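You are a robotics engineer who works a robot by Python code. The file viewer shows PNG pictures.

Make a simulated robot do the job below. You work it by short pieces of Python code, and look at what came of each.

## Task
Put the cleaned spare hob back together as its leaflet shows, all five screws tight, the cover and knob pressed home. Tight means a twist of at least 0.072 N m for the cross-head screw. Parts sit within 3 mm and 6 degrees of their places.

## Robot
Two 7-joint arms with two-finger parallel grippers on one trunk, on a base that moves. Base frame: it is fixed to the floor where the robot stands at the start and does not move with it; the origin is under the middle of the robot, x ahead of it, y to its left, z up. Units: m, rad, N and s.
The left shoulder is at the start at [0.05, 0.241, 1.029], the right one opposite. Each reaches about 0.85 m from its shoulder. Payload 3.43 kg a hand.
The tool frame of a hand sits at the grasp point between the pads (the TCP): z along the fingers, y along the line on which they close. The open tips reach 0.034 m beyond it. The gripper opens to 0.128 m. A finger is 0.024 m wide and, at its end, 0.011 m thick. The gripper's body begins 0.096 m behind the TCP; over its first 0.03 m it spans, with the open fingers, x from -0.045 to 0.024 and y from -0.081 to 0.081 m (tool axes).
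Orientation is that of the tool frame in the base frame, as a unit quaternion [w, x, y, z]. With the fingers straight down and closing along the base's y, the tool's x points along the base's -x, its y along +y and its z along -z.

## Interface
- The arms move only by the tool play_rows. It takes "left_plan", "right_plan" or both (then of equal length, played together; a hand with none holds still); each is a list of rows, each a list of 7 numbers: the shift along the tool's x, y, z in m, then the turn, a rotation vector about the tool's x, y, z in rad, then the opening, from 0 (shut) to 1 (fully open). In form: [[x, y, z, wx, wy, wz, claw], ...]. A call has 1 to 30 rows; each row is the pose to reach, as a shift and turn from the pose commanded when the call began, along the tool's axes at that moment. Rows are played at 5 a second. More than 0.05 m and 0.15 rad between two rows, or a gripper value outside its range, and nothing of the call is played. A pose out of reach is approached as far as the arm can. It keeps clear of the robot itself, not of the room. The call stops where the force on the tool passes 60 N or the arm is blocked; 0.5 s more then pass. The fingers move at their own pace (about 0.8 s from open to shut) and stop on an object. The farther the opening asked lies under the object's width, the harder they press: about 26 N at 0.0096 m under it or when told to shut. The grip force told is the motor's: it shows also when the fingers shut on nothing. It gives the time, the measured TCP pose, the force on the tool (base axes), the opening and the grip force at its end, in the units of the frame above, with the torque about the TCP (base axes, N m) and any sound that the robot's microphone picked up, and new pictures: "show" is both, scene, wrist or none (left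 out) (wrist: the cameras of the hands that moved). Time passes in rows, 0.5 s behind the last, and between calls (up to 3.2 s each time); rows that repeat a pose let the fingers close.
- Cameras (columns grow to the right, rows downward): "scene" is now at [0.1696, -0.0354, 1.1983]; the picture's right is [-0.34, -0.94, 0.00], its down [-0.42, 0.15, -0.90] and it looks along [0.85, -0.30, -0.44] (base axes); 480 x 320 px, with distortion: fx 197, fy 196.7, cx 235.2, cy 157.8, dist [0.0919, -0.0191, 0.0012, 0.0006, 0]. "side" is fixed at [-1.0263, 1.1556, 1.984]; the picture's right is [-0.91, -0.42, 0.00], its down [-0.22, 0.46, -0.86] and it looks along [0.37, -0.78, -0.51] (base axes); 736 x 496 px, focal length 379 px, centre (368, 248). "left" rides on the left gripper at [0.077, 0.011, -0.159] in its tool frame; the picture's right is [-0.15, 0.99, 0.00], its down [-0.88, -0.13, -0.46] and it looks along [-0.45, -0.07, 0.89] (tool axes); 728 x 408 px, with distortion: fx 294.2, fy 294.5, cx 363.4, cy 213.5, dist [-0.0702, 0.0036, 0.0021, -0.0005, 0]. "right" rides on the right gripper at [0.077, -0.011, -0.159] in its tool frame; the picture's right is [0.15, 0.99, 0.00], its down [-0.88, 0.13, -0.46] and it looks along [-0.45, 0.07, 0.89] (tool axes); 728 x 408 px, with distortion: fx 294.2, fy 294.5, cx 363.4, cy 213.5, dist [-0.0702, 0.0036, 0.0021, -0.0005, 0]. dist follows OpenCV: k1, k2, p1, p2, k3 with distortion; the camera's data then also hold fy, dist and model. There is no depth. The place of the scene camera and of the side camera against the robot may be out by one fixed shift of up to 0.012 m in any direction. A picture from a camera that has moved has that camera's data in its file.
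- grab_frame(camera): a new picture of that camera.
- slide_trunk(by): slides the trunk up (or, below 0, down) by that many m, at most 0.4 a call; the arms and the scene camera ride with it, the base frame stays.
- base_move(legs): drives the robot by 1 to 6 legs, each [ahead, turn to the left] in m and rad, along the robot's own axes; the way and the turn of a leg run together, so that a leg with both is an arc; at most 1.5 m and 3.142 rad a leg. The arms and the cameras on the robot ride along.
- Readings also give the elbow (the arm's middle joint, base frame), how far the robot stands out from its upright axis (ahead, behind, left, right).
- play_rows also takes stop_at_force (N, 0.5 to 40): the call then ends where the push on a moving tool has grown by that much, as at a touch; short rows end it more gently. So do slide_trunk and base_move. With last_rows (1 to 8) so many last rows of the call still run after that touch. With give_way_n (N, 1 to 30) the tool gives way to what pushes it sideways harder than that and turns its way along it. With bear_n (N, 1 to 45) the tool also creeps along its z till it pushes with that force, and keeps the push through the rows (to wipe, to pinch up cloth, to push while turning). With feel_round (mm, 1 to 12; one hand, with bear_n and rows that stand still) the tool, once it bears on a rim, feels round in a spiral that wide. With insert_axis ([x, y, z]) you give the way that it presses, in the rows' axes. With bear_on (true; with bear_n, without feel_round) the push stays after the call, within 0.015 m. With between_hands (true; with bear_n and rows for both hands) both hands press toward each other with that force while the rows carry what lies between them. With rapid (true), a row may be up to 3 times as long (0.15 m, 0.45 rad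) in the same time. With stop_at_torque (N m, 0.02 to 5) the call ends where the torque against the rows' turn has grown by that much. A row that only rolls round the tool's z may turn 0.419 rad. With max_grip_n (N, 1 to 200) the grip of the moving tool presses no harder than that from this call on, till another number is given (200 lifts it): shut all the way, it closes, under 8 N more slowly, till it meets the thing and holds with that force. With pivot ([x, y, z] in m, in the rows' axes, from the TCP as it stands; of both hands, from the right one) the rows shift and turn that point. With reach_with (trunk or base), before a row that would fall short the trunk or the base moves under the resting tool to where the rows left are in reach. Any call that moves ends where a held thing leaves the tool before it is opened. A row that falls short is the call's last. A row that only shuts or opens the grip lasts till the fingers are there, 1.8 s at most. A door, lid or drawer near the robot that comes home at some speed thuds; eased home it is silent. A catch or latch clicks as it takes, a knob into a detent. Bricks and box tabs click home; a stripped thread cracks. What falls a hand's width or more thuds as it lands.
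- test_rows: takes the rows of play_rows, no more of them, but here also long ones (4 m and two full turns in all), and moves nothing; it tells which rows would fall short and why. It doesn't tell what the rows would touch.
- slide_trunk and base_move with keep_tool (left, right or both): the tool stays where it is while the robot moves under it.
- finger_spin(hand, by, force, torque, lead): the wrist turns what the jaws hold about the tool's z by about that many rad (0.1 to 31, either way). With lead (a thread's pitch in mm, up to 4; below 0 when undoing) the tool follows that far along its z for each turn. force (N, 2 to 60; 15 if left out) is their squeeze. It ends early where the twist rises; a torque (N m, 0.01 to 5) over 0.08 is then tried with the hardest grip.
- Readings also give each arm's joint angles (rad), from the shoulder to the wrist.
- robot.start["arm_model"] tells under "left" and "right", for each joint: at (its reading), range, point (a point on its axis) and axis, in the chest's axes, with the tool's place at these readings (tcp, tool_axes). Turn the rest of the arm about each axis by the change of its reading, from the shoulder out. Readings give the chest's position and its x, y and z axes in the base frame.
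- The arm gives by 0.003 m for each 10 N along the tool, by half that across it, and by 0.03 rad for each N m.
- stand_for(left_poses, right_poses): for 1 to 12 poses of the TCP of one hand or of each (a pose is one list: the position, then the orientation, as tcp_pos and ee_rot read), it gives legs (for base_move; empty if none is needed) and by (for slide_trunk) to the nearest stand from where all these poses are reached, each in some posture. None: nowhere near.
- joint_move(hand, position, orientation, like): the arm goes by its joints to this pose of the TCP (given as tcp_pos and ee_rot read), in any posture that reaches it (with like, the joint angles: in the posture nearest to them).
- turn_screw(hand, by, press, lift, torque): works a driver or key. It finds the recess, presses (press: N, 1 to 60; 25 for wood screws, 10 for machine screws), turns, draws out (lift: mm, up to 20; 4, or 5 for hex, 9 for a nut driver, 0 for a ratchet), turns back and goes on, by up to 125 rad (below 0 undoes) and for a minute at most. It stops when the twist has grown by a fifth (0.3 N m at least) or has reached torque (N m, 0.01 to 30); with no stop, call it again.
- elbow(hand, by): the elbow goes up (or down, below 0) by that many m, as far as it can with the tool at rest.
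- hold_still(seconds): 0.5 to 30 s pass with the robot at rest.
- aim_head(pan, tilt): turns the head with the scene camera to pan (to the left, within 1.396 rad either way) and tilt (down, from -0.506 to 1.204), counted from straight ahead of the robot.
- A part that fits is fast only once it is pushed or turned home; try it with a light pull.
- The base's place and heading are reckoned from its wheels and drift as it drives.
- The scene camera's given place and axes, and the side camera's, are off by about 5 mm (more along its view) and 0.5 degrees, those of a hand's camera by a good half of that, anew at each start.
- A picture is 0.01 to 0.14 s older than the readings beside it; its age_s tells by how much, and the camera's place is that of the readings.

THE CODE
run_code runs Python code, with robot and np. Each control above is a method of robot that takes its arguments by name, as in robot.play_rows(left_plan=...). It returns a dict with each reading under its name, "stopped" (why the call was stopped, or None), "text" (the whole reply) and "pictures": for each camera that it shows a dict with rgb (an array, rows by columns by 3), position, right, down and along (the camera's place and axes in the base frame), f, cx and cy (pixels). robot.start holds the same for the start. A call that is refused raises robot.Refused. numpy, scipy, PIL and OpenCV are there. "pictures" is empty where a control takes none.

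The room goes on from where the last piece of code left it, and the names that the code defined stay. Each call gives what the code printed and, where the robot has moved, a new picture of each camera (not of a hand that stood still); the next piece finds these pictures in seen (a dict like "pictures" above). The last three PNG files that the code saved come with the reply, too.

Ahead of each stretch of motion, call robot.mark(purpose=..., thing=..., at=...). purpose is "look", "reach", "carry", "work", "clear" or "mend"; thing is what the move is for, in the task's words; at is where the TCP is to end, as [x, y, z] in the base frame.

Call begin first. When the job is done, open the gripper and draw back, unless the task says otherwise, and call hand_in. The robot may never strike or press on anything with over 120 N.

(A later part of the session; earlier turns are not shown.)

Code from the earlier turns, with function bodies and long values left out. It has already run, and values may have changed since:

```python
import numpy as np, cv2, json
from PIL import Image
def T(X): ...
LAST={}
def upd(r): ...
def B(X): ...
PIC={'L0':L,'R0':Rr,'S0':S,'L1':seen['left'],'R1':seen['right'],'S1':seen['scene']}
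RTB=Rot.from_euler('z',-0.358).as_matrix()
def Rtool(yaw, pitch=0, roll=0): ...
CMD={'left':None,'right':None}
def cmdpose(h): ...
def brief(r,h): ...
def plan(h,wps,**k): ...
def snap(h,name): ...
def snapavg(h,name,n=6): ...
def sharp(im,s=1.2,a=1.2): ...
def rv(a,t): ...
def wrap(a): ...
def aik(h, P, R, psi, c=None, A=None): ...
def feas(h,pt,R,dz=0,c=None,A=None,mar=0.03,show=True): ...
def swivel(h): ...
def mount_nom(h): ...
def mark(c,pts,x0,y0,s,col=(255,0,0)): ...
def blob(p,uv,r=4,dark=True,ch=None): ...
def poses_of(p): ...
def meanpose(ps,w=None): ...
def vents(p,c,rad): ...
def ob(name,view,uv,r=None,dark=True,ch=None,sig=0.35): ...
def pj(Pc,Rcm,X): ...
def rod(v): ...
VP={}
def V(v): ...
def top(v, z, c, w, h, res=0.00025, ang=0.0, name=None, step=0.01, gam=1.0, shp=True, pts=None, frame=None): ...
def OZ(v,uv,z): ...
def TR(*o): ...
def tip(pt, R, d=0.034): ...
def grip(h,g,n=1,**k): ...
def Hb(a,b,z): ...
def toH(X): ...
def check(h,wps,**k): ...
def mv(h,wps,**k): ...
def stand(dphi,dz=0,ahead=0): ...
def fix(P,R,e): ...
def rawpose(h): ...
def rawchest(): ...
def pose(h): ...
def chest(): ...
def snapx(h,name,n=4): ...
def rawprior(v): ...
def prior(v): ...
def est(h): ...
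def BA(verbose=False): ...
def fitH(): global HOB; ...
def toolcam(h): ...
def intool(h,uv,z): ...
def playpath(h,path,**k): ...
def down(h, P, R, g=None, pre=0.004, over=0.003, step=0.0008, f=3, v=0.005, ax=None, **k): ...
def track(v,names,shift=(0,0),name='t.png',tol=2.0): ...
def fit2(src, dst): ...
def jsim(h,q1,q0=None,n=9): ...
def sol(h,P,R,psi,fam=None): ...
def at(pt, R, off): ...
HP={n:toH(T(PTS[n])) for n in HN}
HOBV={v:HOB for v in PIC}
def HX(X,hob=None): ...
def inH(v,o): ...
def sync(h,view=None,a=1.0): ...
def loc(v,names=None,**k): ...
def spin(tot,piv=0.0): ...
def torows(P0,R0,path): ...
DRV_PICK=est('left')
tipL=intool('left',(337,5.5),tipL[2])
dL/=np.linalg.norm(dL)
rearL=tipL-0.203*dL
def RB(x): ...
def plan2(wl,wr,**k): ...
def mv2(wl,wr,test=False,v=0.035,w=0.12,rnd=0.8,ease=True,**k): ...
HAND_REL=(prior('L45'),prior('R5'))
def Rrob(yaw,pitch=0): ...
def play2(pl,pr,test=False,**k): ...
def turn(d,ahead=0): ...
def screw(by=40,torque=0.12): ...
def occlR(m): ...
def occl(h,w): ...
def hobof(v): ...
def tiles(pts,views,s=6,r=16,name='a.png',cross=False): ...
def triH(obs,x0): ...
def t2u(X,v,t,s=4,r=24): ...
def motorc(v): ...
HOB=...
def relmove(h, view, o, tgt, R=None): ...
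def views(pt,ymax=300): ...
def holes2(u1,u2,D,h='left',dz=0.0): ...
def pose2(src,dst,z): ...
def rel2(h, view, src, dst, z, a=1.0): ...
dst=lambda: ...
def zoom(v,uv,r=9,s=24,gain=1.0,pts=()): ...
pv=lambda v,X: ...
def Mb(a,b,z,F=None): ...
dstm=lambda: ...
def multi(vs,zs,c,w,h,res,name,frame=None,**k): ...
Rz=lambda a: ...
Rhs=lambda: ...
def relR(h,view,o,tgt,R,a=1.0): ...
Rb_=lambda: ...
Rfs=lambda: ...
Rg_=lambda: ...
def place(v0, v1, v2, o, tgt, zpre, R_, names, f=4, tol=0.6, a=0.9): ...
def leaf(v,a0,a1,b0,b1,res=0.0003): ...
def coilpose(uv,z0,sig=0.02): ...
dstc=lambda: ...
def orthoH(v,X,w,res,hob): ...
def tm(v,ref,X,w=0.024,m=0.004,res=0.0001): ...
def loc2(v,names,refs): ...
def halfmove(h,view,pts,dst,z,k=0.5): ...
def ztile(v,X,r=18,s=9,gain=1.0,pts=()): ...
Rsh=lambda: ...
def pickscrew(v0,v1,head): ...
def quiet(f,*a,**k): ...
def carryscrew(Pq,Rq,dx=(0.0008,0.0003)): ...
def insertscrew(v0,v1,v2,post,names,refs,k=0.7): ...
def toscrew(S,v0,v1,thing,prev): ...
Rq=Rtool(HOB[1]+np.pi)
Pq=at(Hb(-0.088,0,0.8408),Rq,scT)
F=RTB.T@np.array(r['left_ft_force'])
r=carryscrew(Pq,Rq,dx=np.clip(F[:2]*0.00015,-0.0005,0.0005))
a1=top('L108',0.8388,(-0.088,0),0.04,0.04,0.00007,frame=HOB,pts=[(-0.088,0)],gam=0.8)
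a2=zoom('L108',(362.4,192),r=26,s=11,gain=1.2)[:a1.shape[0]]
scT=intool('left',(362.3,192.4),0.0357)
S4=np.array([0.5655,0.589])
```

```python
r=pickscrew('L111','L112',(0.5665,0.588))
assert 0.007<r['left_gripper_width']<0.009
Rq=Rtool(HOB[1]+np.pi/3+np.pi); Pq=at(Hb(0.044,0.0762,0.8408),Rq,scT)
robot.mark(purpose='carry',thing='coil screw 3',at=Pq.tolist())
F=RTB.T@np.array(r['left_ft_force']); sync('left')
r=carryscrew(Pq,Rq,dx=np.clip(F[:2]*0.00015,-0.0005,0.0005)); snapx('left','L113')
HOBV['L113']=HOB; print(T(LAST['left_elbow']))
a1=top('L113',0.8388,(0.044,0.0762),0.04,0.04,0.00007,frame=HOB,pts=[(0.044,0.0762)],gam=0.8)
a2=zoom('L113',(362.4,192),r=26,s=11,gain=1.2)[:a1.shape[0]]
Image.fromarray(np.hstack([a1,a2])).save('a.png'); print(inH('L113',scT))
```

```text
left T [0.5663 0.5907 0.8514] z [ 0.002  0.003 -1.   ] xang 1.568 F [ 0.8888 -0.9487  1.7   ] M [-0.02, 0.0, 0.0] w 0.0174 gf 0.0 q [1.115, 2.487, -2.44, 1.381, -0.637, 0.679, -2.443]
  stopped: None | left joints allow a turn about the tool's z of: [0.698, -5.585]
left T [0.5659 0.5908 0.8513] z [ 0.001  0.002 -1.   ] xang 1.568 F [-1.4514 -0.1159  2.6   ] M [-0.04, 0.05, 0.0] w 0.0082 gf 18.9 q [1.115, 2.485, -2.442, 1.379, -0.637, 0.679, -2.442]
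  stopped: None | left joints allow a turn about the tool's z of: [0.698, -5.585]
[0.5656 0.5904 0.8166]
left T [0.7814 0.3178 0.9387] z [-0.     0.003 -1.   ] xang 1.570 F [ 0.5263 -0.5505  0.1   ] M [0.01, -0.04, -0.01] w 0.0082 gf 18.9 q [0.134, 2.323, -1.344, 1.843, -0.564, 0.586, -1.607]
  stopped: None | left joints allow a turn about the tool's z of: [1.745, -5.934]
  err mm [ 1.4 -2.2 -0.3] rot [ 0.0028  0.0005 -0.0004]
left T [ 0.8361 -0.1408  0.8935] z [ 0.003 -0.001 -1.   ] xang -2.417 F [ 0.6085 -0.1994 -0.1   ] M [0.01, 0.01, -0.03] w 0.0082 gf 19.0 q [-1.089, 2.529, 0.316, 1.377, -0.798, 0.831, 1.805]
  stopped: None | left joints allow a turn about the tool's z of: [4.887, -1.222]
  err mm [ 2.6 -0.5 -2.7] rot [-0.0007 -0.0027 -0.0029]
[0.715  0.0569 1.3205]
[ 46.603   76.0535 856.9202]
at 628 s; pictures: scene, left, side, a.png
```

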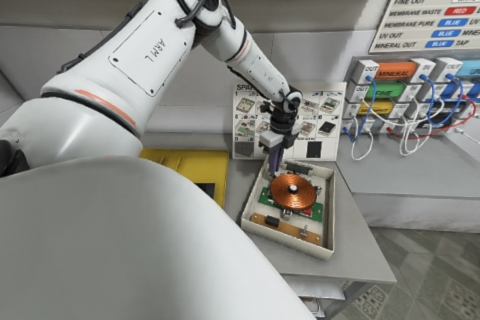

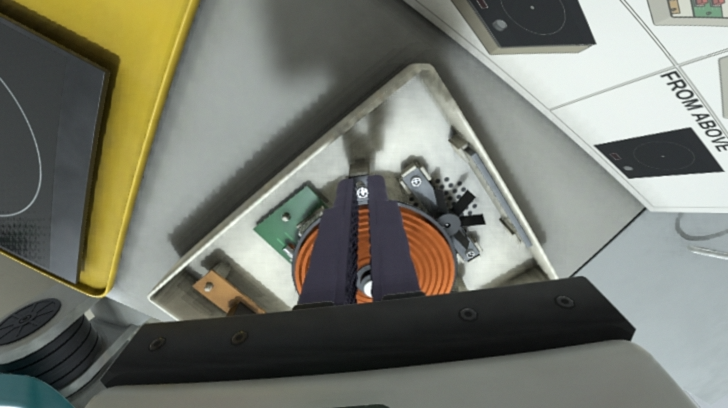

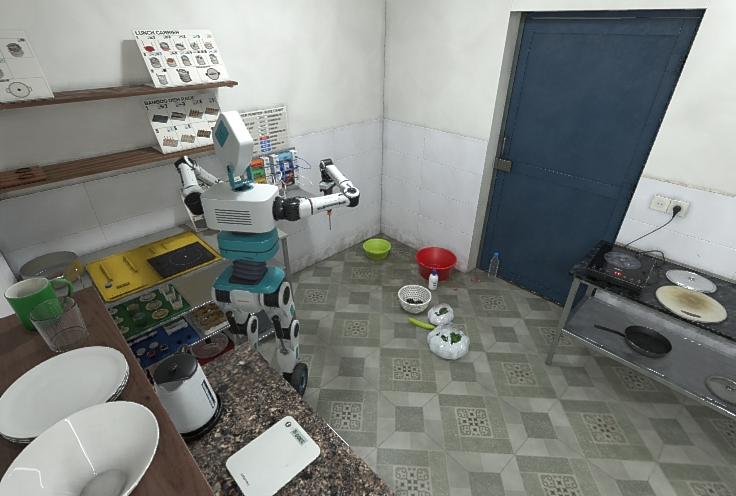

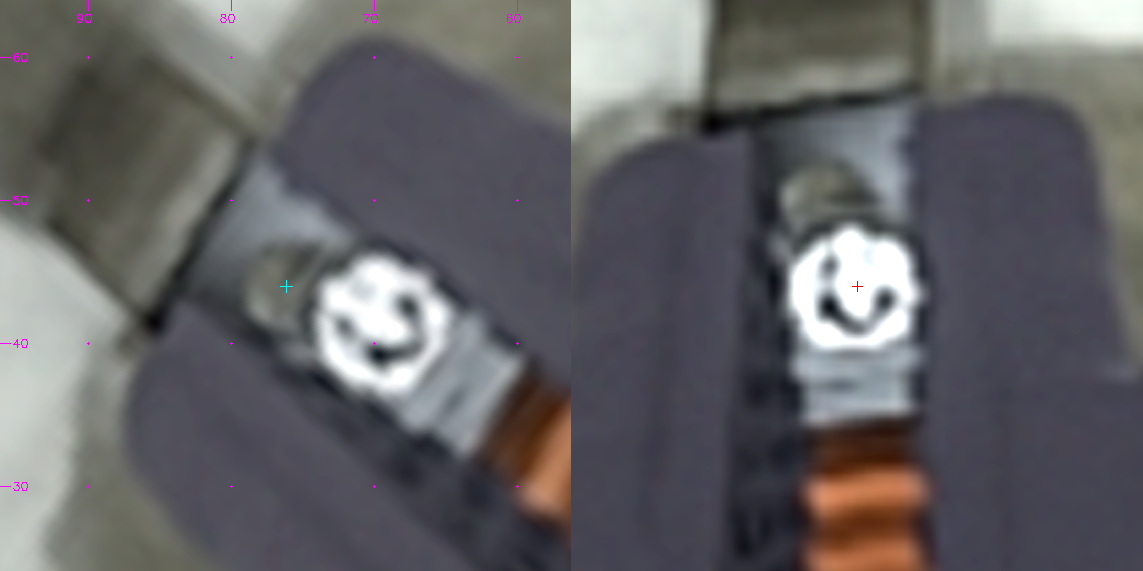

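```python
loc2('L113',['v6','v9','v7'],{}); HOBV['L113']=HOB
scT=intool('left',(362.3,192.1),0.034); scT[2]=0.0374; print(scT, inH('L113',scT))
top('L113',0.8388,(0.044,0.0762),0.03,0.03,0.00007,frame=HOB,pts=[(0.044,0.0762)],gam=0.8,name='b.png')
insertscrew('L113','L114','L115','postL',['v6','v9','v7'],{k:'L113' for k in ('gL','bL','eL')})
```

```text
L113 hob moved [-0.7 -2.1 15.1] view [ 0.   0.  -0.1] res [0.2 0.3 0.6] HOB [ 0.7666 -0.2009] -0.305
[ 0.0007 -0.0001  0.0374] [ 48.4184  78.3789 856.8134]
left T [ 0.8316 -0.1412  0.8894] z [ 0.004 -0.002 -1.   ] xang -2.419 F [-0.0236 -0.2224  0.    ] M [-0.03, -0.04, 0.02] w 0.0082 gf 18.7 q [-1.126, 2.466, 0.419, 1.391, -0.932, 0.871, 1.881]
  stopped: None | left joints allow a turn about the tool's z of: [4.887, -1.222]
  err mm [ 1.6 -0.2 -1.5] rot [-0.0024 -0.0038 -0.0048]
gL [-0.4  0.5] 0.93
bL [-0.2  0.7] 0.92
eL [-0.2  0.8] 0.92
L114 hob moved [-0.1  0.7 -1.1] view [-0.  -0.  -0.1] res [0.2 0.8 0.8 0.2 0.1 0.1] HOB [ 0.7665 -0.2002] -0.3061
[ 44.6339  76.6258 852.2459]
left T [ 0.8307 -0.1415  0.8777] z [ 0.005 -0.001 -1.   ] xang -2.419 F [ 1.7681  0.9818 -1.4   ] M [0.01, -0.05, -0.03] w 0.0082 gf 18.7 q [-1.154, 2.475, 0.419, 1.379, -0.93, 0.848, 1.881]
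  stopped: stopped in row 14 (left hand): the force on the tool changed by as much as was asked; the commanded pose now lies on the row's line, as far along as the tool got | left joints allow a turn about the tool's z of: [4.887, -1.222] / stopped in row 14 (left hand): the force on the tool changed by as much as was asked; the commanded pose now lies on the row's line, as far along as the tool got
gL [-0.1 -0.5] 0.92
bL [ 0.  -0.6] 0.9
eL [-0.3 -1. ] 0.92
L115 hob moved [-0.1 -0.6  2.1] view [ 0.   0.  -0.2] res [0.2 0.9 0.9 0.2 0.2 0.1] HOB [ 0.7664 -0.2008] -0.304
[ 44.8184  76.3344 840.8093]
at 633 s; pictures: scene, left, side, b.png, t.png, a.png
```

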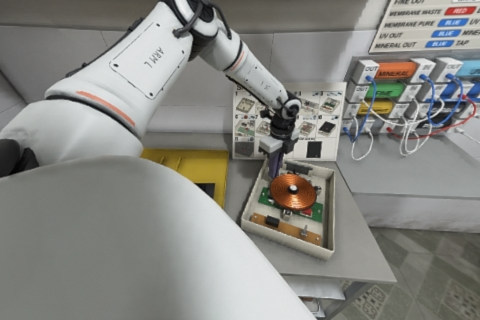

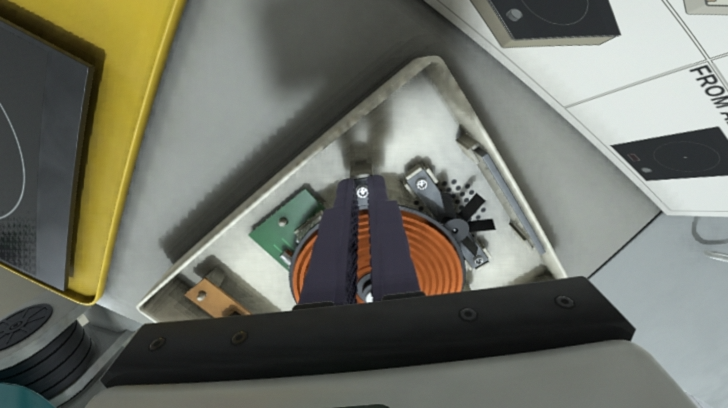

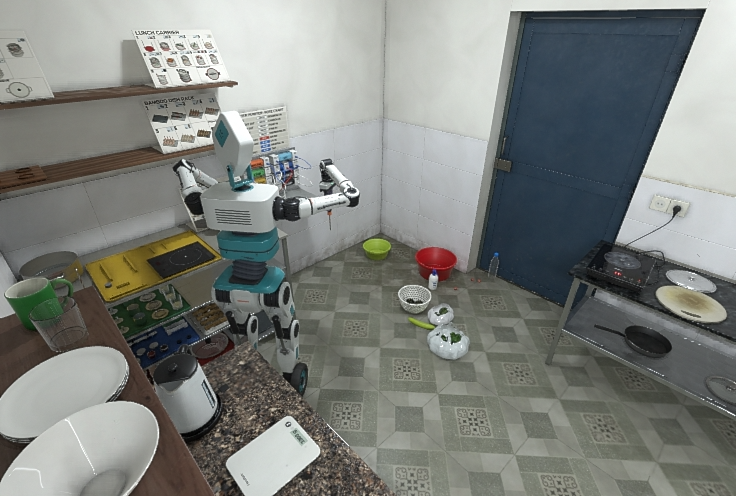

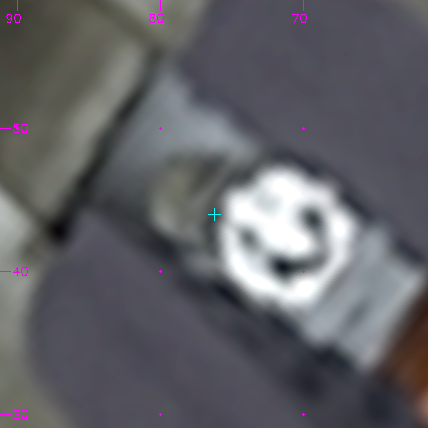

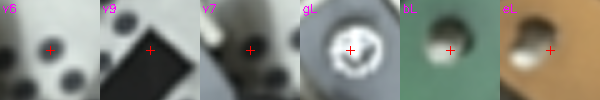

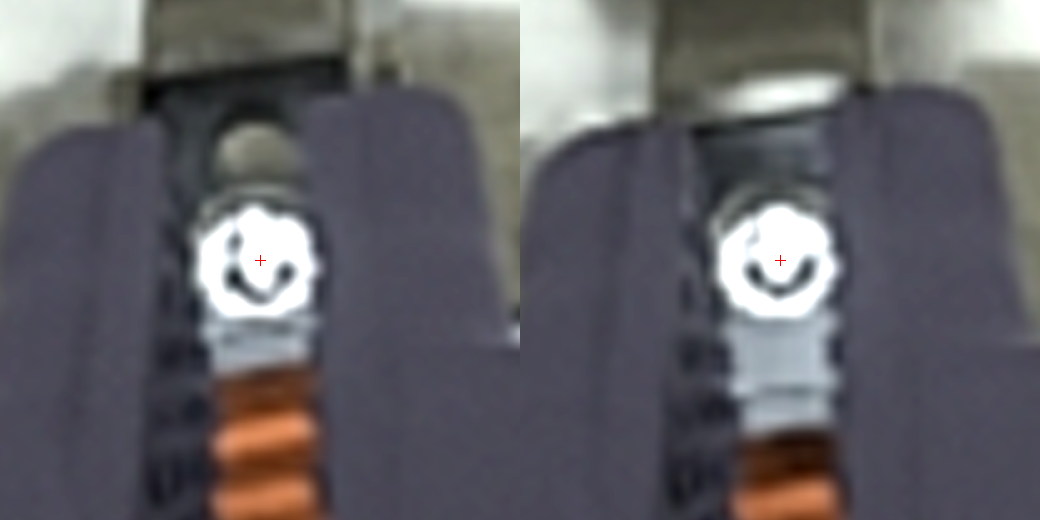

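```python
for v in ('L113','L114','L115'):
    HOB=HOBV['L110']; VP.pop(v,None); loc2(v,['v6'],{'gL':'L63','gR':'L63'}); 
print(inH('L115',scT))
a=[top(v,0.834,(-0.025,0.08),0.06,0.06,0.0001,frame=hobof(v),pts=[(-0.0265,0.073),(-0.0035,0.073),(-0.032,0.088)],gam=0.7) for v in ('L113','L115')]
Image.fromarray(np.hstack(a)).save('a.png')
multi(('L96','L67','L85','L115'),(0.848,0.858),(0.122,0),0.13,0.03,0.00033,'b.png',frame='H')
im=np.array(Image.open('b.png')); Image.fromarray(np.vstack([cv2.resize(x,None,fx=2,fy=2,interpolation=cv2.INTER_CUBIC) for x in np.split(im,2,1)])).save('b.png')
```

```text
gL [ 0.1 -0.1] 0.61
gR [-0.2 -0.3] 0.6
L113 hob moved [-0.2 -0.1 -3.8] view [0. 0. 0.] res [0.6 0.3 0.1] HOB [ 0.7672 -0.1988] -0.3239
gL [-0.2  0.5] 0.58
gR [-0.5  0.4] 0.59
L114 hob moved [-0.3  0.6 -3.9] view [ 0.  -0.   0.1] res [0.7 0.3 0.2] HOB [ 0.7671 -0.1982] -0.324
gL [-0.2  0. ] 0.59
gR [-0.4 -0.3] 0.61
L115 hob moved [-0.4  0.  -2.8] view [ 0. -0. -0.] res [0.6 0.4 0.1] HOB [ 0.767  -0.1987] -0.3228
[ 43.5432  75.0039 840.9996]
at 633 s; pictures: t.png, a.png, b.png
```

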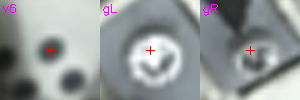

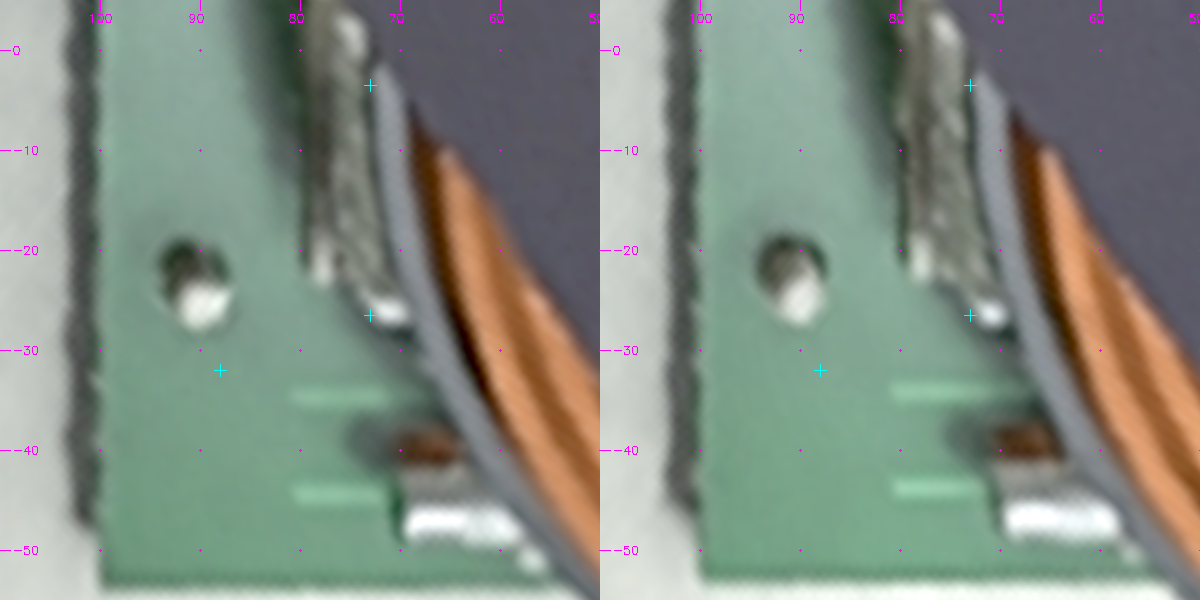

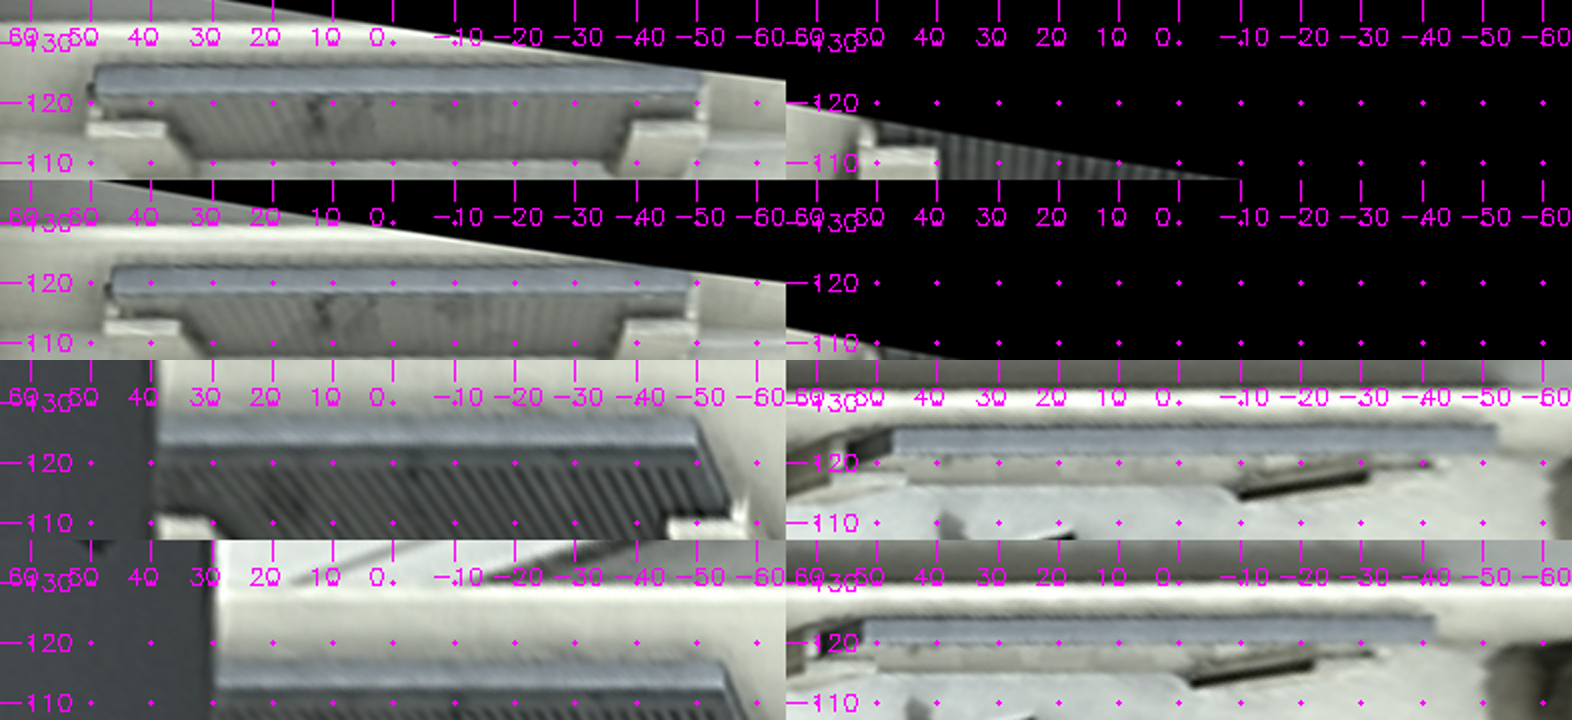

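```python
HOB=(HOB[0],-0.3208)
phi=np.arctan2(73,-27); edge=np.array([-0.012,0,0.0374])
Rk_=Rtool(HOB[1]+phi+np.pi,0.25); hp_=lambda r_,z:Hb(r_*np.cos(phi),r_*np.sin(phi),z)
Pk_=at(hp_(0.0756,0.834),Rk_,edge)
sync('left','L115'); P0,R0=cmdpose('left')
w=[(P0+[0,0,0.022],R0,0.13),(Pk_-0.03*Rk_[:,2],Rk_,0.0),(Pk_-0.011*Rk_[:,2],Rk_,0.0)]
ok=check('left',w+[(Pk_,Rk_,0)],v=0.02); print(ok)
if ok:
    robot.mark(purpose='clear',thing='coil screw 3',at=(P0+[0,0,0.022]).tolist()); grip('left',0.13)
    robot.mark(purpose='work',thing='heat sink',at=Pk_.tolist())
    r=mv('left',w,v=0.02); snapx('left','L116'); HOBV['L116']=HOB; x=inH('L116',edge); print(x,np.hypot(*x[:2]))
    multi(('L116',),(0.834,),(-0.025,0.08),0.09,0.09,0.0001,'a.png',frame='H',pts=[(-0.027,0.073)],gam=0.7)
```

```text
True
left T [ 0.8304 -0.142   0.8778] z [ 0.005 -0.001 -1.   ] xang -2.419 F [-0.3039  0.5269  0.6   ] M [-0.02, 0.02, -0.02] w 0.0163 gf 0.0 q [-1.155, 2.477, 0.419, 1.379, -0.93, 0.848, 1.88]
  stopped: None | left joints allow a turn about the tool's z of: [4.887, -1.222]
left T [ 0.7631 -0.0996  0.8778] z [ 0.    -0.249 -0.969] xang -1.535 F [ 0.4218  0.5849 -0.7   ] M [-0.04, -0.02, 0.04] w 0.0001 gf 3.1 q [-0.845, 2.407, 0.035, 1.881, -0.911, 0.318, 2.78]
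  stopped: None | left joints allow a turn about the tool's z of: [6.109, -0.698]
  err mm [-0.5 -0.  -0.1] rot [-0.0016  0.0082  0.0004]
[-27.1447  72.7249 845.5941] 77.62567666084878
at 636 s; pictures: scene, left, side, a.png
```

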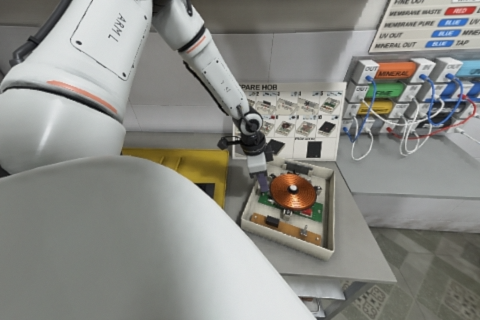

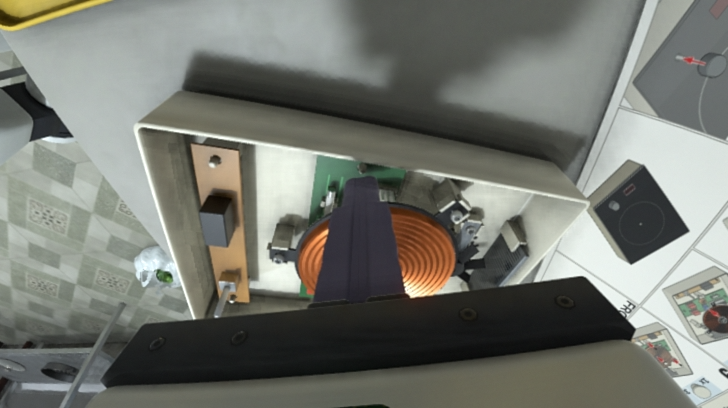

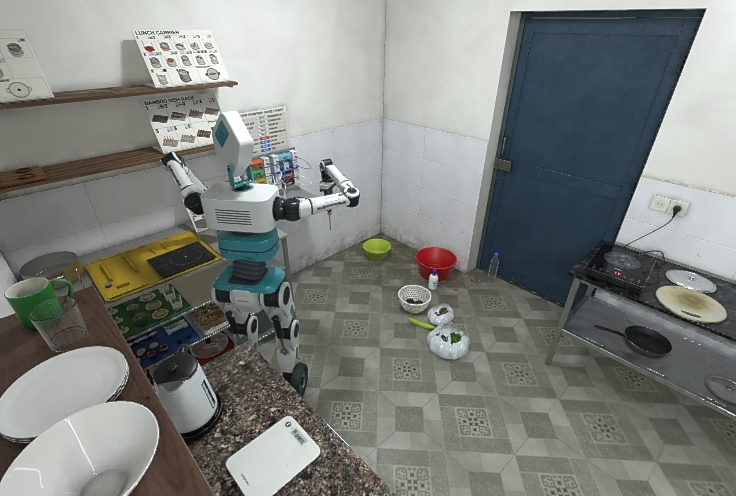

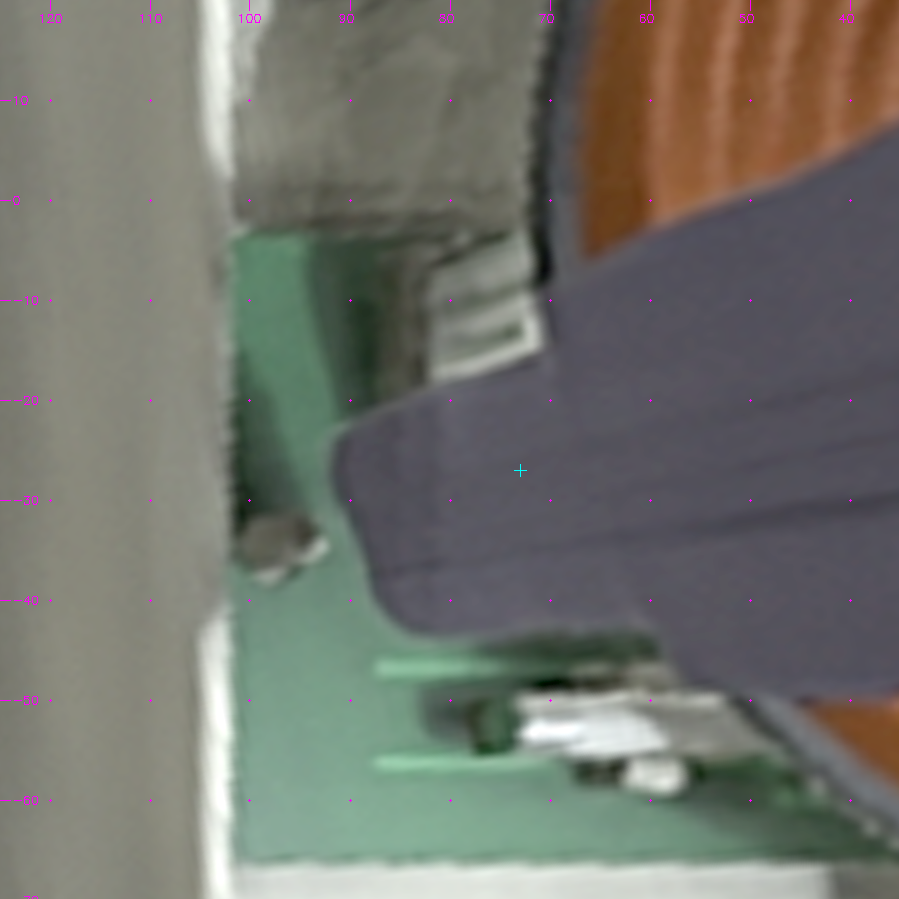

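```python
Pc,Rcm=cmdpose('left'); d=B(hp_(0.0756,0.834))-B(Hb(*(x/1000)))
path=[(Pc+d*f,Rcm,0) for f in (0.15,0.3,0.45,0.55,0.65,0.73,0.81,0.88,0.95)]+[(Pc+d+[0,0,-0.0008*i],Rcm,0) for i in range(0,8)]
r=playpath('left',path,stop_at_force=7)
snapx('left','L117'); HOBV['L117']=HOB; x=inH('L117',edge); print(x,np.hypot(*x[:2]))
Image.fromarray(np.hstack([zoom(v,(362,205),r=60,s=6,gain=1.2) for v in ('L116','L117')])).save('a.png')
```

```text
left T [ 0.7635 -0.1017  0.8647] z [ 0.005 -0.256 -0.967] xang -1.535 F [-0.9602 -0.5728  6.3   ] M [-0.06, 0.05, -0.01] w 0.0001 gf 3.3 q [-0.902, 2.416, 0.049, 1.859, -0.909, 0.281, 2.777]
  stopped: None | left joints allow a turn about the tool's z of: [6.109, -0.698]
[-25.8992  70.6307 831.9188] 75.22938782338697
Traceback (most recent call last):
  File "code181", line 5, in <module>
    Image.fromarray(np.hstack([zoom(v,(362,205),r=60,s=6,gain=1.2) for v in ('L116','L117')])).save('a.png')
                               ~~~~^^^^^^^^^^^^^^^^^^^^^^^^^^^^^^^
  File "code115", line 4, in zoom
    t=cv2.warpAffine(sharp(PIC[v]['rgb'],1.0,0.8),np.array([[s,0,s*r-s*uv[0]],[0,s,s*r-s*uv[1]]]),(2*r*s,2*r*s),flags=cv2.INTER_CUBIC); t=np.clip(t*float(gain),0,255).astype(np.uint8)
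cv2.error: OpenCV(4.12.0) /io/opencv/modules/imgproc/src/imgwarp.cpp:2729: error: (-215:Assertion failed) (M0.type() == CV_32F || M0.type() == CV_64F) && M0.rows == 2 && M0.cols == 3 in function 'warpAffine'
at 640 s; pictures: scene, left, side
```

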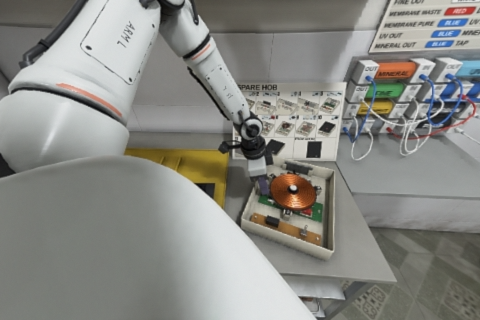

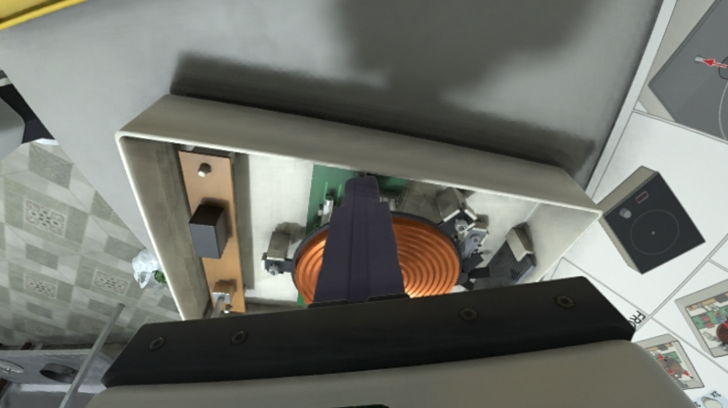

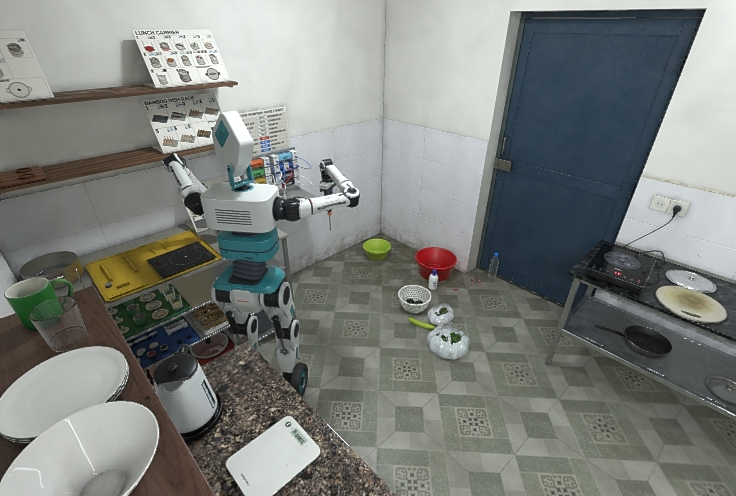

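```python
Pc,Rcm=cmdpose('left')
r=playpath('left',[(Pc+[0,0,-0.0008*i],Rcm,0) for i in (1,2,2)])
edge2=np.array([0.012,0,0.0374]); Rgr=Rtool(HOB[1]+np.pi,-0.2); Pg=at(Hb(0.125,0.0,0.8495),Rgr,edge2)
robot.mark(purpose='work',thing='grille',at=Pg.tolist())
Pc,Rcm=cmdpose('left'); Rm_=Rtool(3.7,0)
w=[(Pc-0.04*Rcm[:,2],Rcm,0),(at(Hb(0.05,0.05,0.882),Rm_,(0,0,0.0374)),Rm_,0),(Pg-0.03*Rgr[:,2],Rgr,0),(Pg-0.012*Rgr[:,2],Rgr,0)]
ok=check('left',w+[(Pg,Rgr,0)],v=0.02,w=0.14); print(ok)
if ok:
    r=mv('left',w,v=0.02,w=0.14); snapx('left','L118'); HOBV['L118']=HOB; x=inH('L118',edge2); print(x, T(LAST['left_elbow']))
    multi(('L118',),(0.8495,),(0.115,0),0.13,0.05,0.0001,'a.png',frame='H',gam=0.8)
```

```text
left T [ 0.7635 -0.1018  0.8645] z [ 0.006 -0.257 -0.966] xang -1.536 F [-0.6071  1.9082 10.4   ] M [-0.17, 0.05, -0.02] w 0.0001 gf 3.7 q [-0.904, 2.416, 0.049, 1.859, -0.909, 0.278, 2.775]
  stopped: None | left joints allow a turn about the tool's z of: [6.109, -0.698]
TEST 20 left hand would fall short: row 15, 16, 17, 18, 19, 20 (row 15: joint 1, 2 at its end (1 is at the shoulder); short by 0.013 m and 0.14 rad; another posture of the arm reaches the last pose; with reach_with the robot looks for a place from which the rows are in reach)
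False
at 641 s; pictures: scene, side
```

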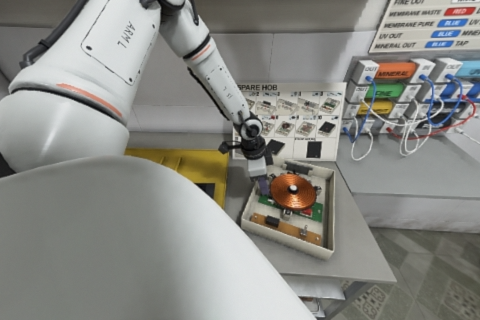

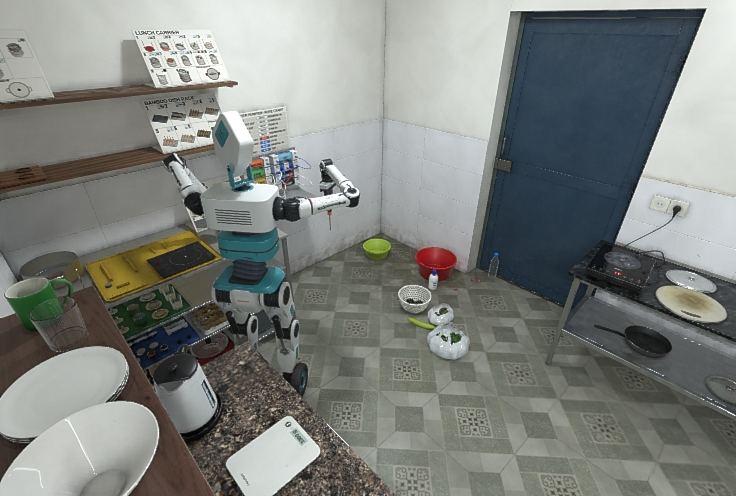

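```python
for b_ in (0.0,0.035):
  for yaw,pit_ in ((HOB[1]+np.pi,-0.2),(HOB[1]+np.pi,-0.12),(HOB[1]+np.pi,-0.3)):
    Rgr=Rtool(yaw,pit_); Pg=at(Hb(0.125,b_,0.8495),Rgr,edge2)
    w=[(Pc-0.04*Rcm[:,2],Rcm,0),(at(Hb(0.05,0.06,0.882),Rm_,(0,0,0.0374)),Rm_,0),(Pg-0.03*Rgr[:,2],Rgr,0),(Pg-0.012*Rgr[:,2],Rgr,0)]
    print(b_,pit_,quiet(check,'left',w+[(Pg,Rgr,0)],v=0.02,w=0.14),feas('left',T(Pg),Rgr))
print(swivel('left'))
```

```text
0.0 -0.2 False ....aaaa...aaaaaa..|..aaaaaaaaaaa.....
0.0 -0.12 False ....aaaaaaaaaaaaa..|..aaaaaaaaaaa.....
0.0 -0.3 False ....aa.......aaaa..|..aaaaaaaaaaa.....
0.035 -0.2 False ....aaaaaaaaaaaaa..|..aaaaaaaaaaa.....
0.035 -0.12 False ....aaaaaaaaaaaaa..|..aaaaaaaaaaa.....
0.035 -0.3 False ....aaa......aaaa..|..aaaaaaaaaaa.....
151.75072238734055
at 641 s; pictures: scene, side
```

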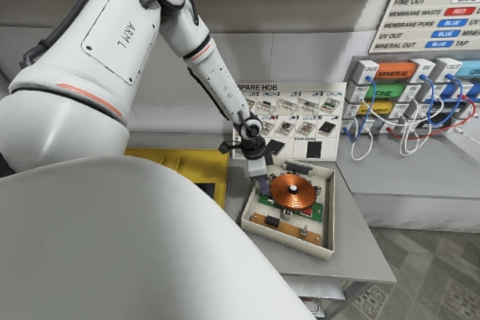

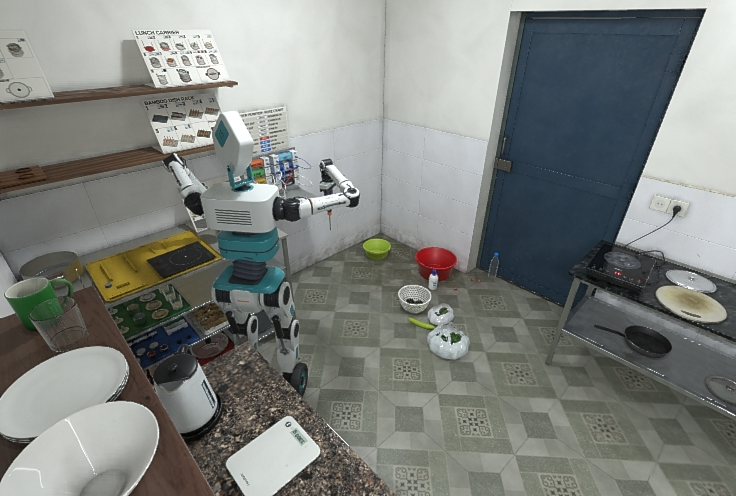

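```python
Rm_=Rtool(4.0,0.0)
r=mv('left',[(Pc-0.04*Rcm[:,2],Rcm,0),(at(Hb(0.02,0.065,0.885),Rm_,(0,0,0.0374)),Rm_,0)],v=0.02,w=0.14); print(T(LAST['left_elbow']),swivel('left'))
Rgr=Rtool(HOB[1]+np.pi,-0.2); Pg=at(Hb(0.125,0.0,0.8495),Rgr,edge2)
w=[(at(Hb(0.08,0.02,0.885),Rtool(3.2,-0.12),(0,0,0.0374)),Rtool(3.2,-0.12),0),(Pg-0.03*Rgr[:,2],Rgr,0),(Pg-0.012*Rgr[:,2],Rgr,0)]
if not quiet(check,'left',w+[(Pg,Rgr,0)],v=0.02,w=0.14):
    r=upd(robot.elbow(hand='left',by=-0.18)); CMD['left']=None; brief(r,'left'); print(T(LAST['left_elbow']),swivel('left')); sync('left')
ok=check('left',w+[(Pg,Rgr,0)],v=0.02,w=0.14); print(ok)
if ok:
    r=mv('left',w,v=0.02,w=0.14); snapx('left','L118'); HOBV['L118']=HOB; x=inH('L118',edge2); print(x, T(LAST['left_elbow']))
    multi(('L118',),(0.8495,),(0.115,0),0.13,0.05,0.0001,'a.png',frame='H',gam=0.8)
```

```text
left T [ 0.8062 -0.1438  0.9223] z [-0.004 -0.001 -1.   ] xang -2.280 F [-0.2924  0.2109  1.    ] M [0.0, -0.05, 0.0] w 0.0001 gf 3.5 q [-1.014, 2.45, 0.426, 1.515, -0.976, 0.915, 2.114]
  stopped: None | left joints allow a turn about the tool's z of: [5.236, -0.873]
  err mm [-0.3 -0.5 -0.1] rot [-0.0006  0.0044  0.0032]
[0.7129 0.0855 1.3352] 138.44010751816882
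left T [ 0.8062 -0.1438  0.9223] z [-0.004 -0.001 -1.   ] xang -2.280 F [ 0.3861 -0.1759  0.    ] M [-0.01, 0.02, -0.01] w 0.0001 gf 3.6 q [-1.14, 2.311, 0.691, 1.511, -1.203, 1.065, 2.208]
  stopped: None | left hand out of reach, approached as far as the arm can: row 1
[0.7299 0.1098 1.2991] 124.51278932237626
TEST 13 left hand would fall short: row 7, 8, 9, 10, 11, 12, 13 (row 7: joint 1, 2 at its end (1 is at the shoulder); short by 0.006 m and 0.052 rad; another posture of the arm reaches the last pose; with reach_with the robot looks for a place from which the rows are in reach)
False
at 644 s; pictures: scene, left, side
```

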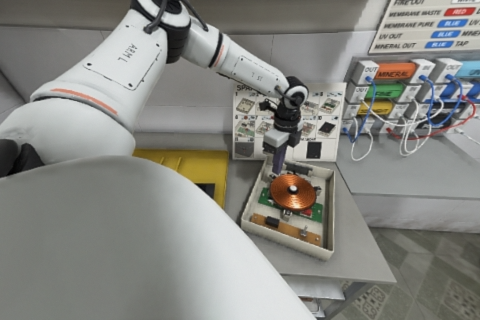

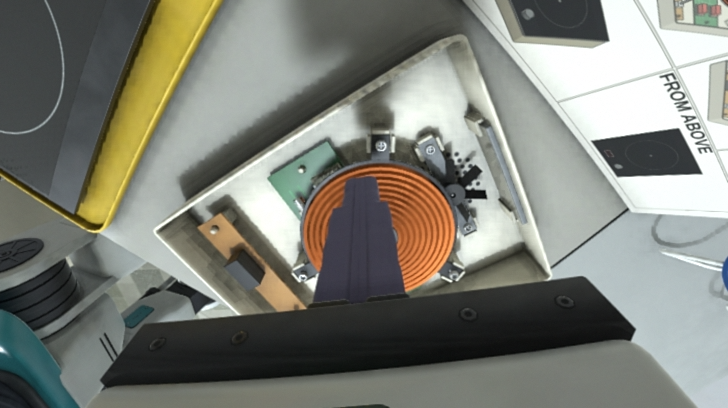

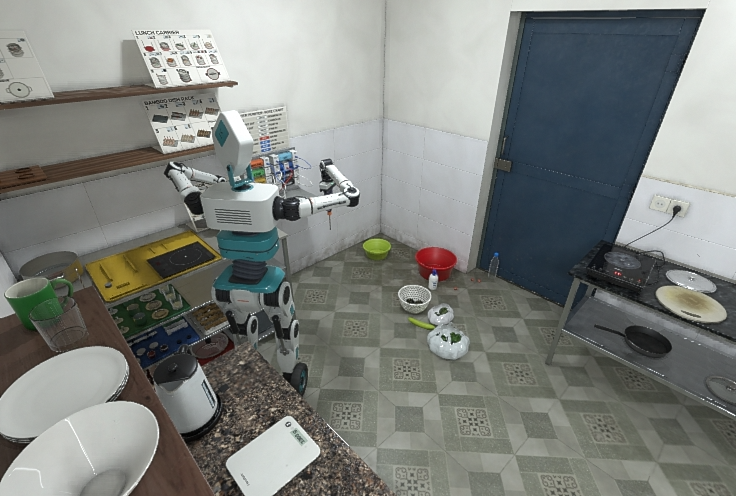

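```python
bdir=RTB@np.array([-np.sin(HOB[1]),np.cos(HOB[1]),0]); adir=RTB@np.array([np.cos(HOB[1]),np.sin(HOB[1]),0])
for b_ in (0.02,0.035):
  for roll in (0.0,0.08,0.15,0.25):
    Rgr=rv(adir,-roll)@Rtool(HOB[1]+np.pi,-0.15); Pg=at(Hb(0.125,b_,0.8495),Rgr,edge2)
    w=[(Pg-0.035*Rgr[:,2],Rgr,0),(Pg-0.012*Rgr[:,2],Rgr,0)]
    print(b_,roll,(RTB.T@Rgr[:,2]).round(2),quiet(check,'left',w+[(Pg-[0,0,0.006],Rgr,0)],v=0.02,w=0.14))
print(robot.start['arm_model']['left'][0] if isinstance(robot.start['arm_model']['left'],list) else {k:v for k,v in robot.start['arm_model']['left'].items() if k in('range',)})
```

```text
0.02 0.0 [ 0.14 -0.05 -0.99] False
0.02 0.08 [ 0.12 -0.12 -0.99] False
0.02 0.15 [ 0.1  -0.19 -0.98] False
0.02 0.25 [ 0.06 -0.28 -0.96] False
0.035 0.0 [ 0.14 -0.05 -0.99] False
0.035 0.08 [ 0.12 -0.12 -0.99] False
0.035 0.15 [ 0.1  -0.19 -0.98] False
0.035 0.25 [ 0.06 -0.28 -0.96] False
{'range': [[-1.15192, 2.96706], [-0.40143, 2.56563], [-2.56563, 2.56563], [0.03491, 2.51327], [-2.86234, 2.86234], [-2.00713, 2.00713], [-3.00197, 3.00197]]}
at 644 s; pictures: scene, side
```

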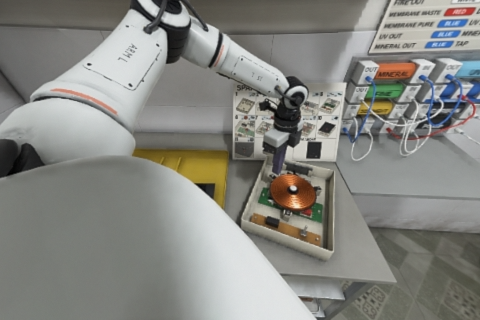

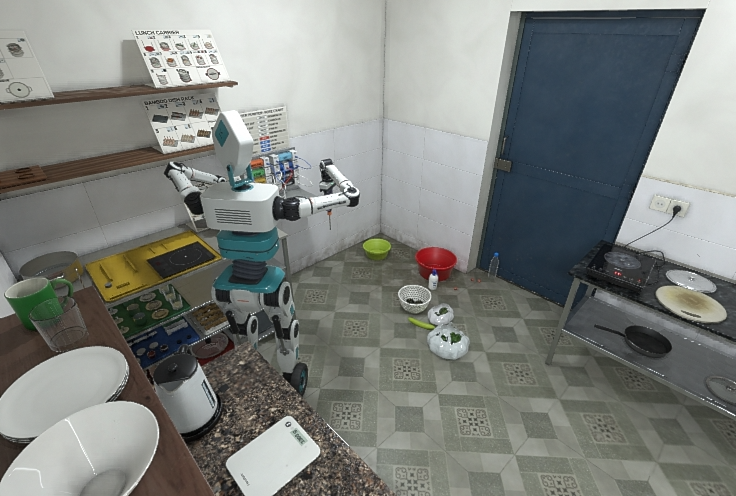

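```python
print(HAND_REL); print(DRV_PICK); print(rearL,dL,tipL)
for v in ('L41','L42','L43','L44','L45','L46','R3','R4','R5','R6','R7','R9','R11','L47'):
    P,R=prior(v); c,A=PIC[v]['chest']; rp=rawprior(v); print(v,'T',T(P).round(3),'chest frame',(A.T@(rp[0]-c)).round(3),'z',(A.T@rp[1][:,2]).round(2),'x',(A.T@rp[1][:,0]).round(2),PIC[v]['w'],PIC[v]['q'])
print(chest())
```

```text
((array([ 0.3745, -0.4573,  1.0289]), array([[ 0.9299,  0.309 , -0.1994],
       [ 0.3018, -0.9511, -0.0662],
       [-0.2101,  0.0014, -0.9777]])), (array([ 0.3233, -0.4731,  1.026 ]), array([[ 0.4134,  0.3064,  0.8575],
       [ 0.1347, -0.9519,  0.2752],
       [ 0.9005,  0.0018, -0.4348]])))
(array([0.9645, 0.2693, 0.8427]), array([[ 0.9539, -0.2436,  0.1755],
       [-0.2402, -0.9699, -0.0407],
       [ 0.1801, -0.0034, -0.9836]]))
[-0.0808 -0.0015  0.0074] [0.9714 0.0141 0.237 ] [0.1164 0.0013 0.0555]
L41 T [0.808 0.59  0.845] chest frame [-0.091  0.822 -0.375] z [ 0.09  0.16 -0.98] x [0.51 0.84 0.18] 0.0337 [1.676, 2.161, -2.25, 0.709, -1.035, 0.993, -0.545]
L42 T [0.809 0.59  0.843] chest frame [-0.091  0.824 -0.377] z [ 0.09  0.16 -0.98] x [0.51 0.84 0.18] 0.0272 [1.686, 2.157, -2.258, 0.7, -1.037, 0.993, -0.548]
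L43 T [0.808 0.59  0.903] chest frame [-0.091  0.823 -0.317] z [ 0.09  0.16 -0.98] x [0.51 0.84 0.18] 0.0272 [1.443, 2.206, -2.051, 0.826, -1.009, 1.049, -0.494]
L44 T [ 0.511 -0.297  1.029] chest frame [ 0.432  0.048 -0.191] z [ 0.   -0.21 -0.98] x [-0.02  0.98 -0.21] 0.0271 [1.274, 0.433, -1.079, 1.805, -1.703, 1.772, 2.873]
L45 T [ 0.511 -0.297  1.029] chest frame [ 0.432  0.048 -0.191] z [ 0.01 -0.21 -0.98] x [-0.02  0.98 -0.21] 0.0491 [1.274, 0.433, -1.08, 1.808, -1.707, 1.773, 2.873]
L46 T [0.586 0.409 1.02 ] chest frame [ 0.451  0.301 -0.2  ] z [-0. -0. -1.] x [ 1.    0.06 -0.  ] 0.0645 [1.466, 1.023, -1.325, 1.813, -1.581, 1.737, 0.846]
R3 T [ 0.469 -0.328  1.027] chest frame [ 0.431 -0.005 -0.193] z [-0.02  0.9  -0.44] x [-0.    0.44  0.9 ] 0.0471 [1.546, 0.834, -1.829, 1.866, -0.555, 0.541, -1.306]
R4 T [ 0.468 -0.33   1.026] chest frame [ 0.432 -0.006 -0.195] z [-0.01  0.9  -0.44] x [-0.01  0.44  0.9 ] 0.0329 [1.536, 0.836, -1.822, 1.859, -0.552, 0.546, -1.316]
R5 T [ 0.468 -0.33   1.026] chest frame [ 0.432 -0.006 -0.194] z [-0.01  0.9  -0.43] x [-0.01  0.43  0.9 ] 0.0329 [1.534, 0.836, -1.82, 1.859, -0.552, 0.545, -1.321]
R6 T [ 0.765 -0.167  1.06 ] chest frame [ 0.5  -0.3  -0.16] z [ 0.    0.01 -1.  ] x [-0.    1.    0.01] 0.0329 [2.145, 0.82, -2.168, 1.571, -1.185, 1.421, -0.965]
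R7 T [ 0.83  -0.269  1.011] chest frame [ 0.542 -0.414 -0.209] z [ 0.01 -0.   -1.  ] x [-0.44  0.9  -0.  ] 0.0329 [1.955, 0.89, -2.133, 1.241, -1.26, 1.405, -1.765]
R9 T [ 0.833 -0.266  0.998] chest frame [ 0.544 -0.412 -0.223] z [-0.01 -0.   -1.  ] x [ 0.67 -0.75 -0.01] 0.0328 [1.627, 0.923, -1.621, 1.21, -1.538, 1.59, 1.126]
R11 T [ 0.733 -0.194  1.07 ] chest frame [ 0.461 -0.32  -0.15 ] z [ 0.  0. -1.] x [-0.18 -0.98 -0.  ] 0.0328 [1.541, 1.009, -1.258, 1.723, -1.543, 1.855, 2.471]
L47 T [ 0.728 -0.143  1.019] chest frame [ 0.451  0.299 -0.201] z [-0. -0. -1.] x [ 1.    0.06 -0.  ] 0.0645 [1.464, 1.021, -1.323, 1.812, -1.583, 1.737, 0.846]
(array([ 0.2034, -0.0568,  1.2223]), array([[ 0.317 ,  0.9484,  0.0002],
       [-0.9484,  0.317 ,  0.0001],
       [ 0.    , -0.0003,  1.    ]]))
at 644 s; pictures: none, as the robot has not moved
```

```python
def CF(x):
    c_,A_=chest(); return c_+A_@np.array(x,float)
def inchest(v):
    c_,A_=PIC[v]['chest']; P,R=rawprior(v); return A_.T@(P-c_),A_.T@R
def fromchest(pr):
    c_,A_=chest(); return c_+A_@pr[0],A_@pr[1]
HL=inchest('L44'); HR=inchest('R4'); print(HL,HR)
PLh,RLh=fromchest(HL); Ppark=CF((0.45,0.30,-0.20))
print(T(Ppark), check('left',[(Ppark,RLh,0.4)]), check('left',[(Ppark,RLh,0.4),(PLh+[0,0,0.06],RLh,0.4),(PLh,RLh,0.4)]))
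print(feas('left',T(PLh),RLh))
```

```text
(array([ 0.4319,  0.0477, -0.1909]), array([[-0.0176,  0.9998,  0.0017],
       [ 0.977 ,  0.0176, -0.2125],
       [-0.2125, -0.0021, -0.9772]])) (array([ 0.432 , -0.0063, -0.1946]), array([[-0.0054,  0.9999, -0.0138],
       [ 0.4362,  0.0148,  0.8997],
       [ 0.8998, -0.0011, -0.4362]]))
TEST 15 left hand would fall short: row 12, 13, 14, 15 (row 12: joint 1, 2 at its end (1 is at the shoulder); short by 0.013 m and 0.0 rad; another posture of the arm reaches the last pose; with reach_with the robot looks for a place from which the rows are in reach)
[ 0.7267 -0.1429  1.0222] True False
...................|....aaaaaaaaaaa...
at 644 s; pictures: scene, side
```

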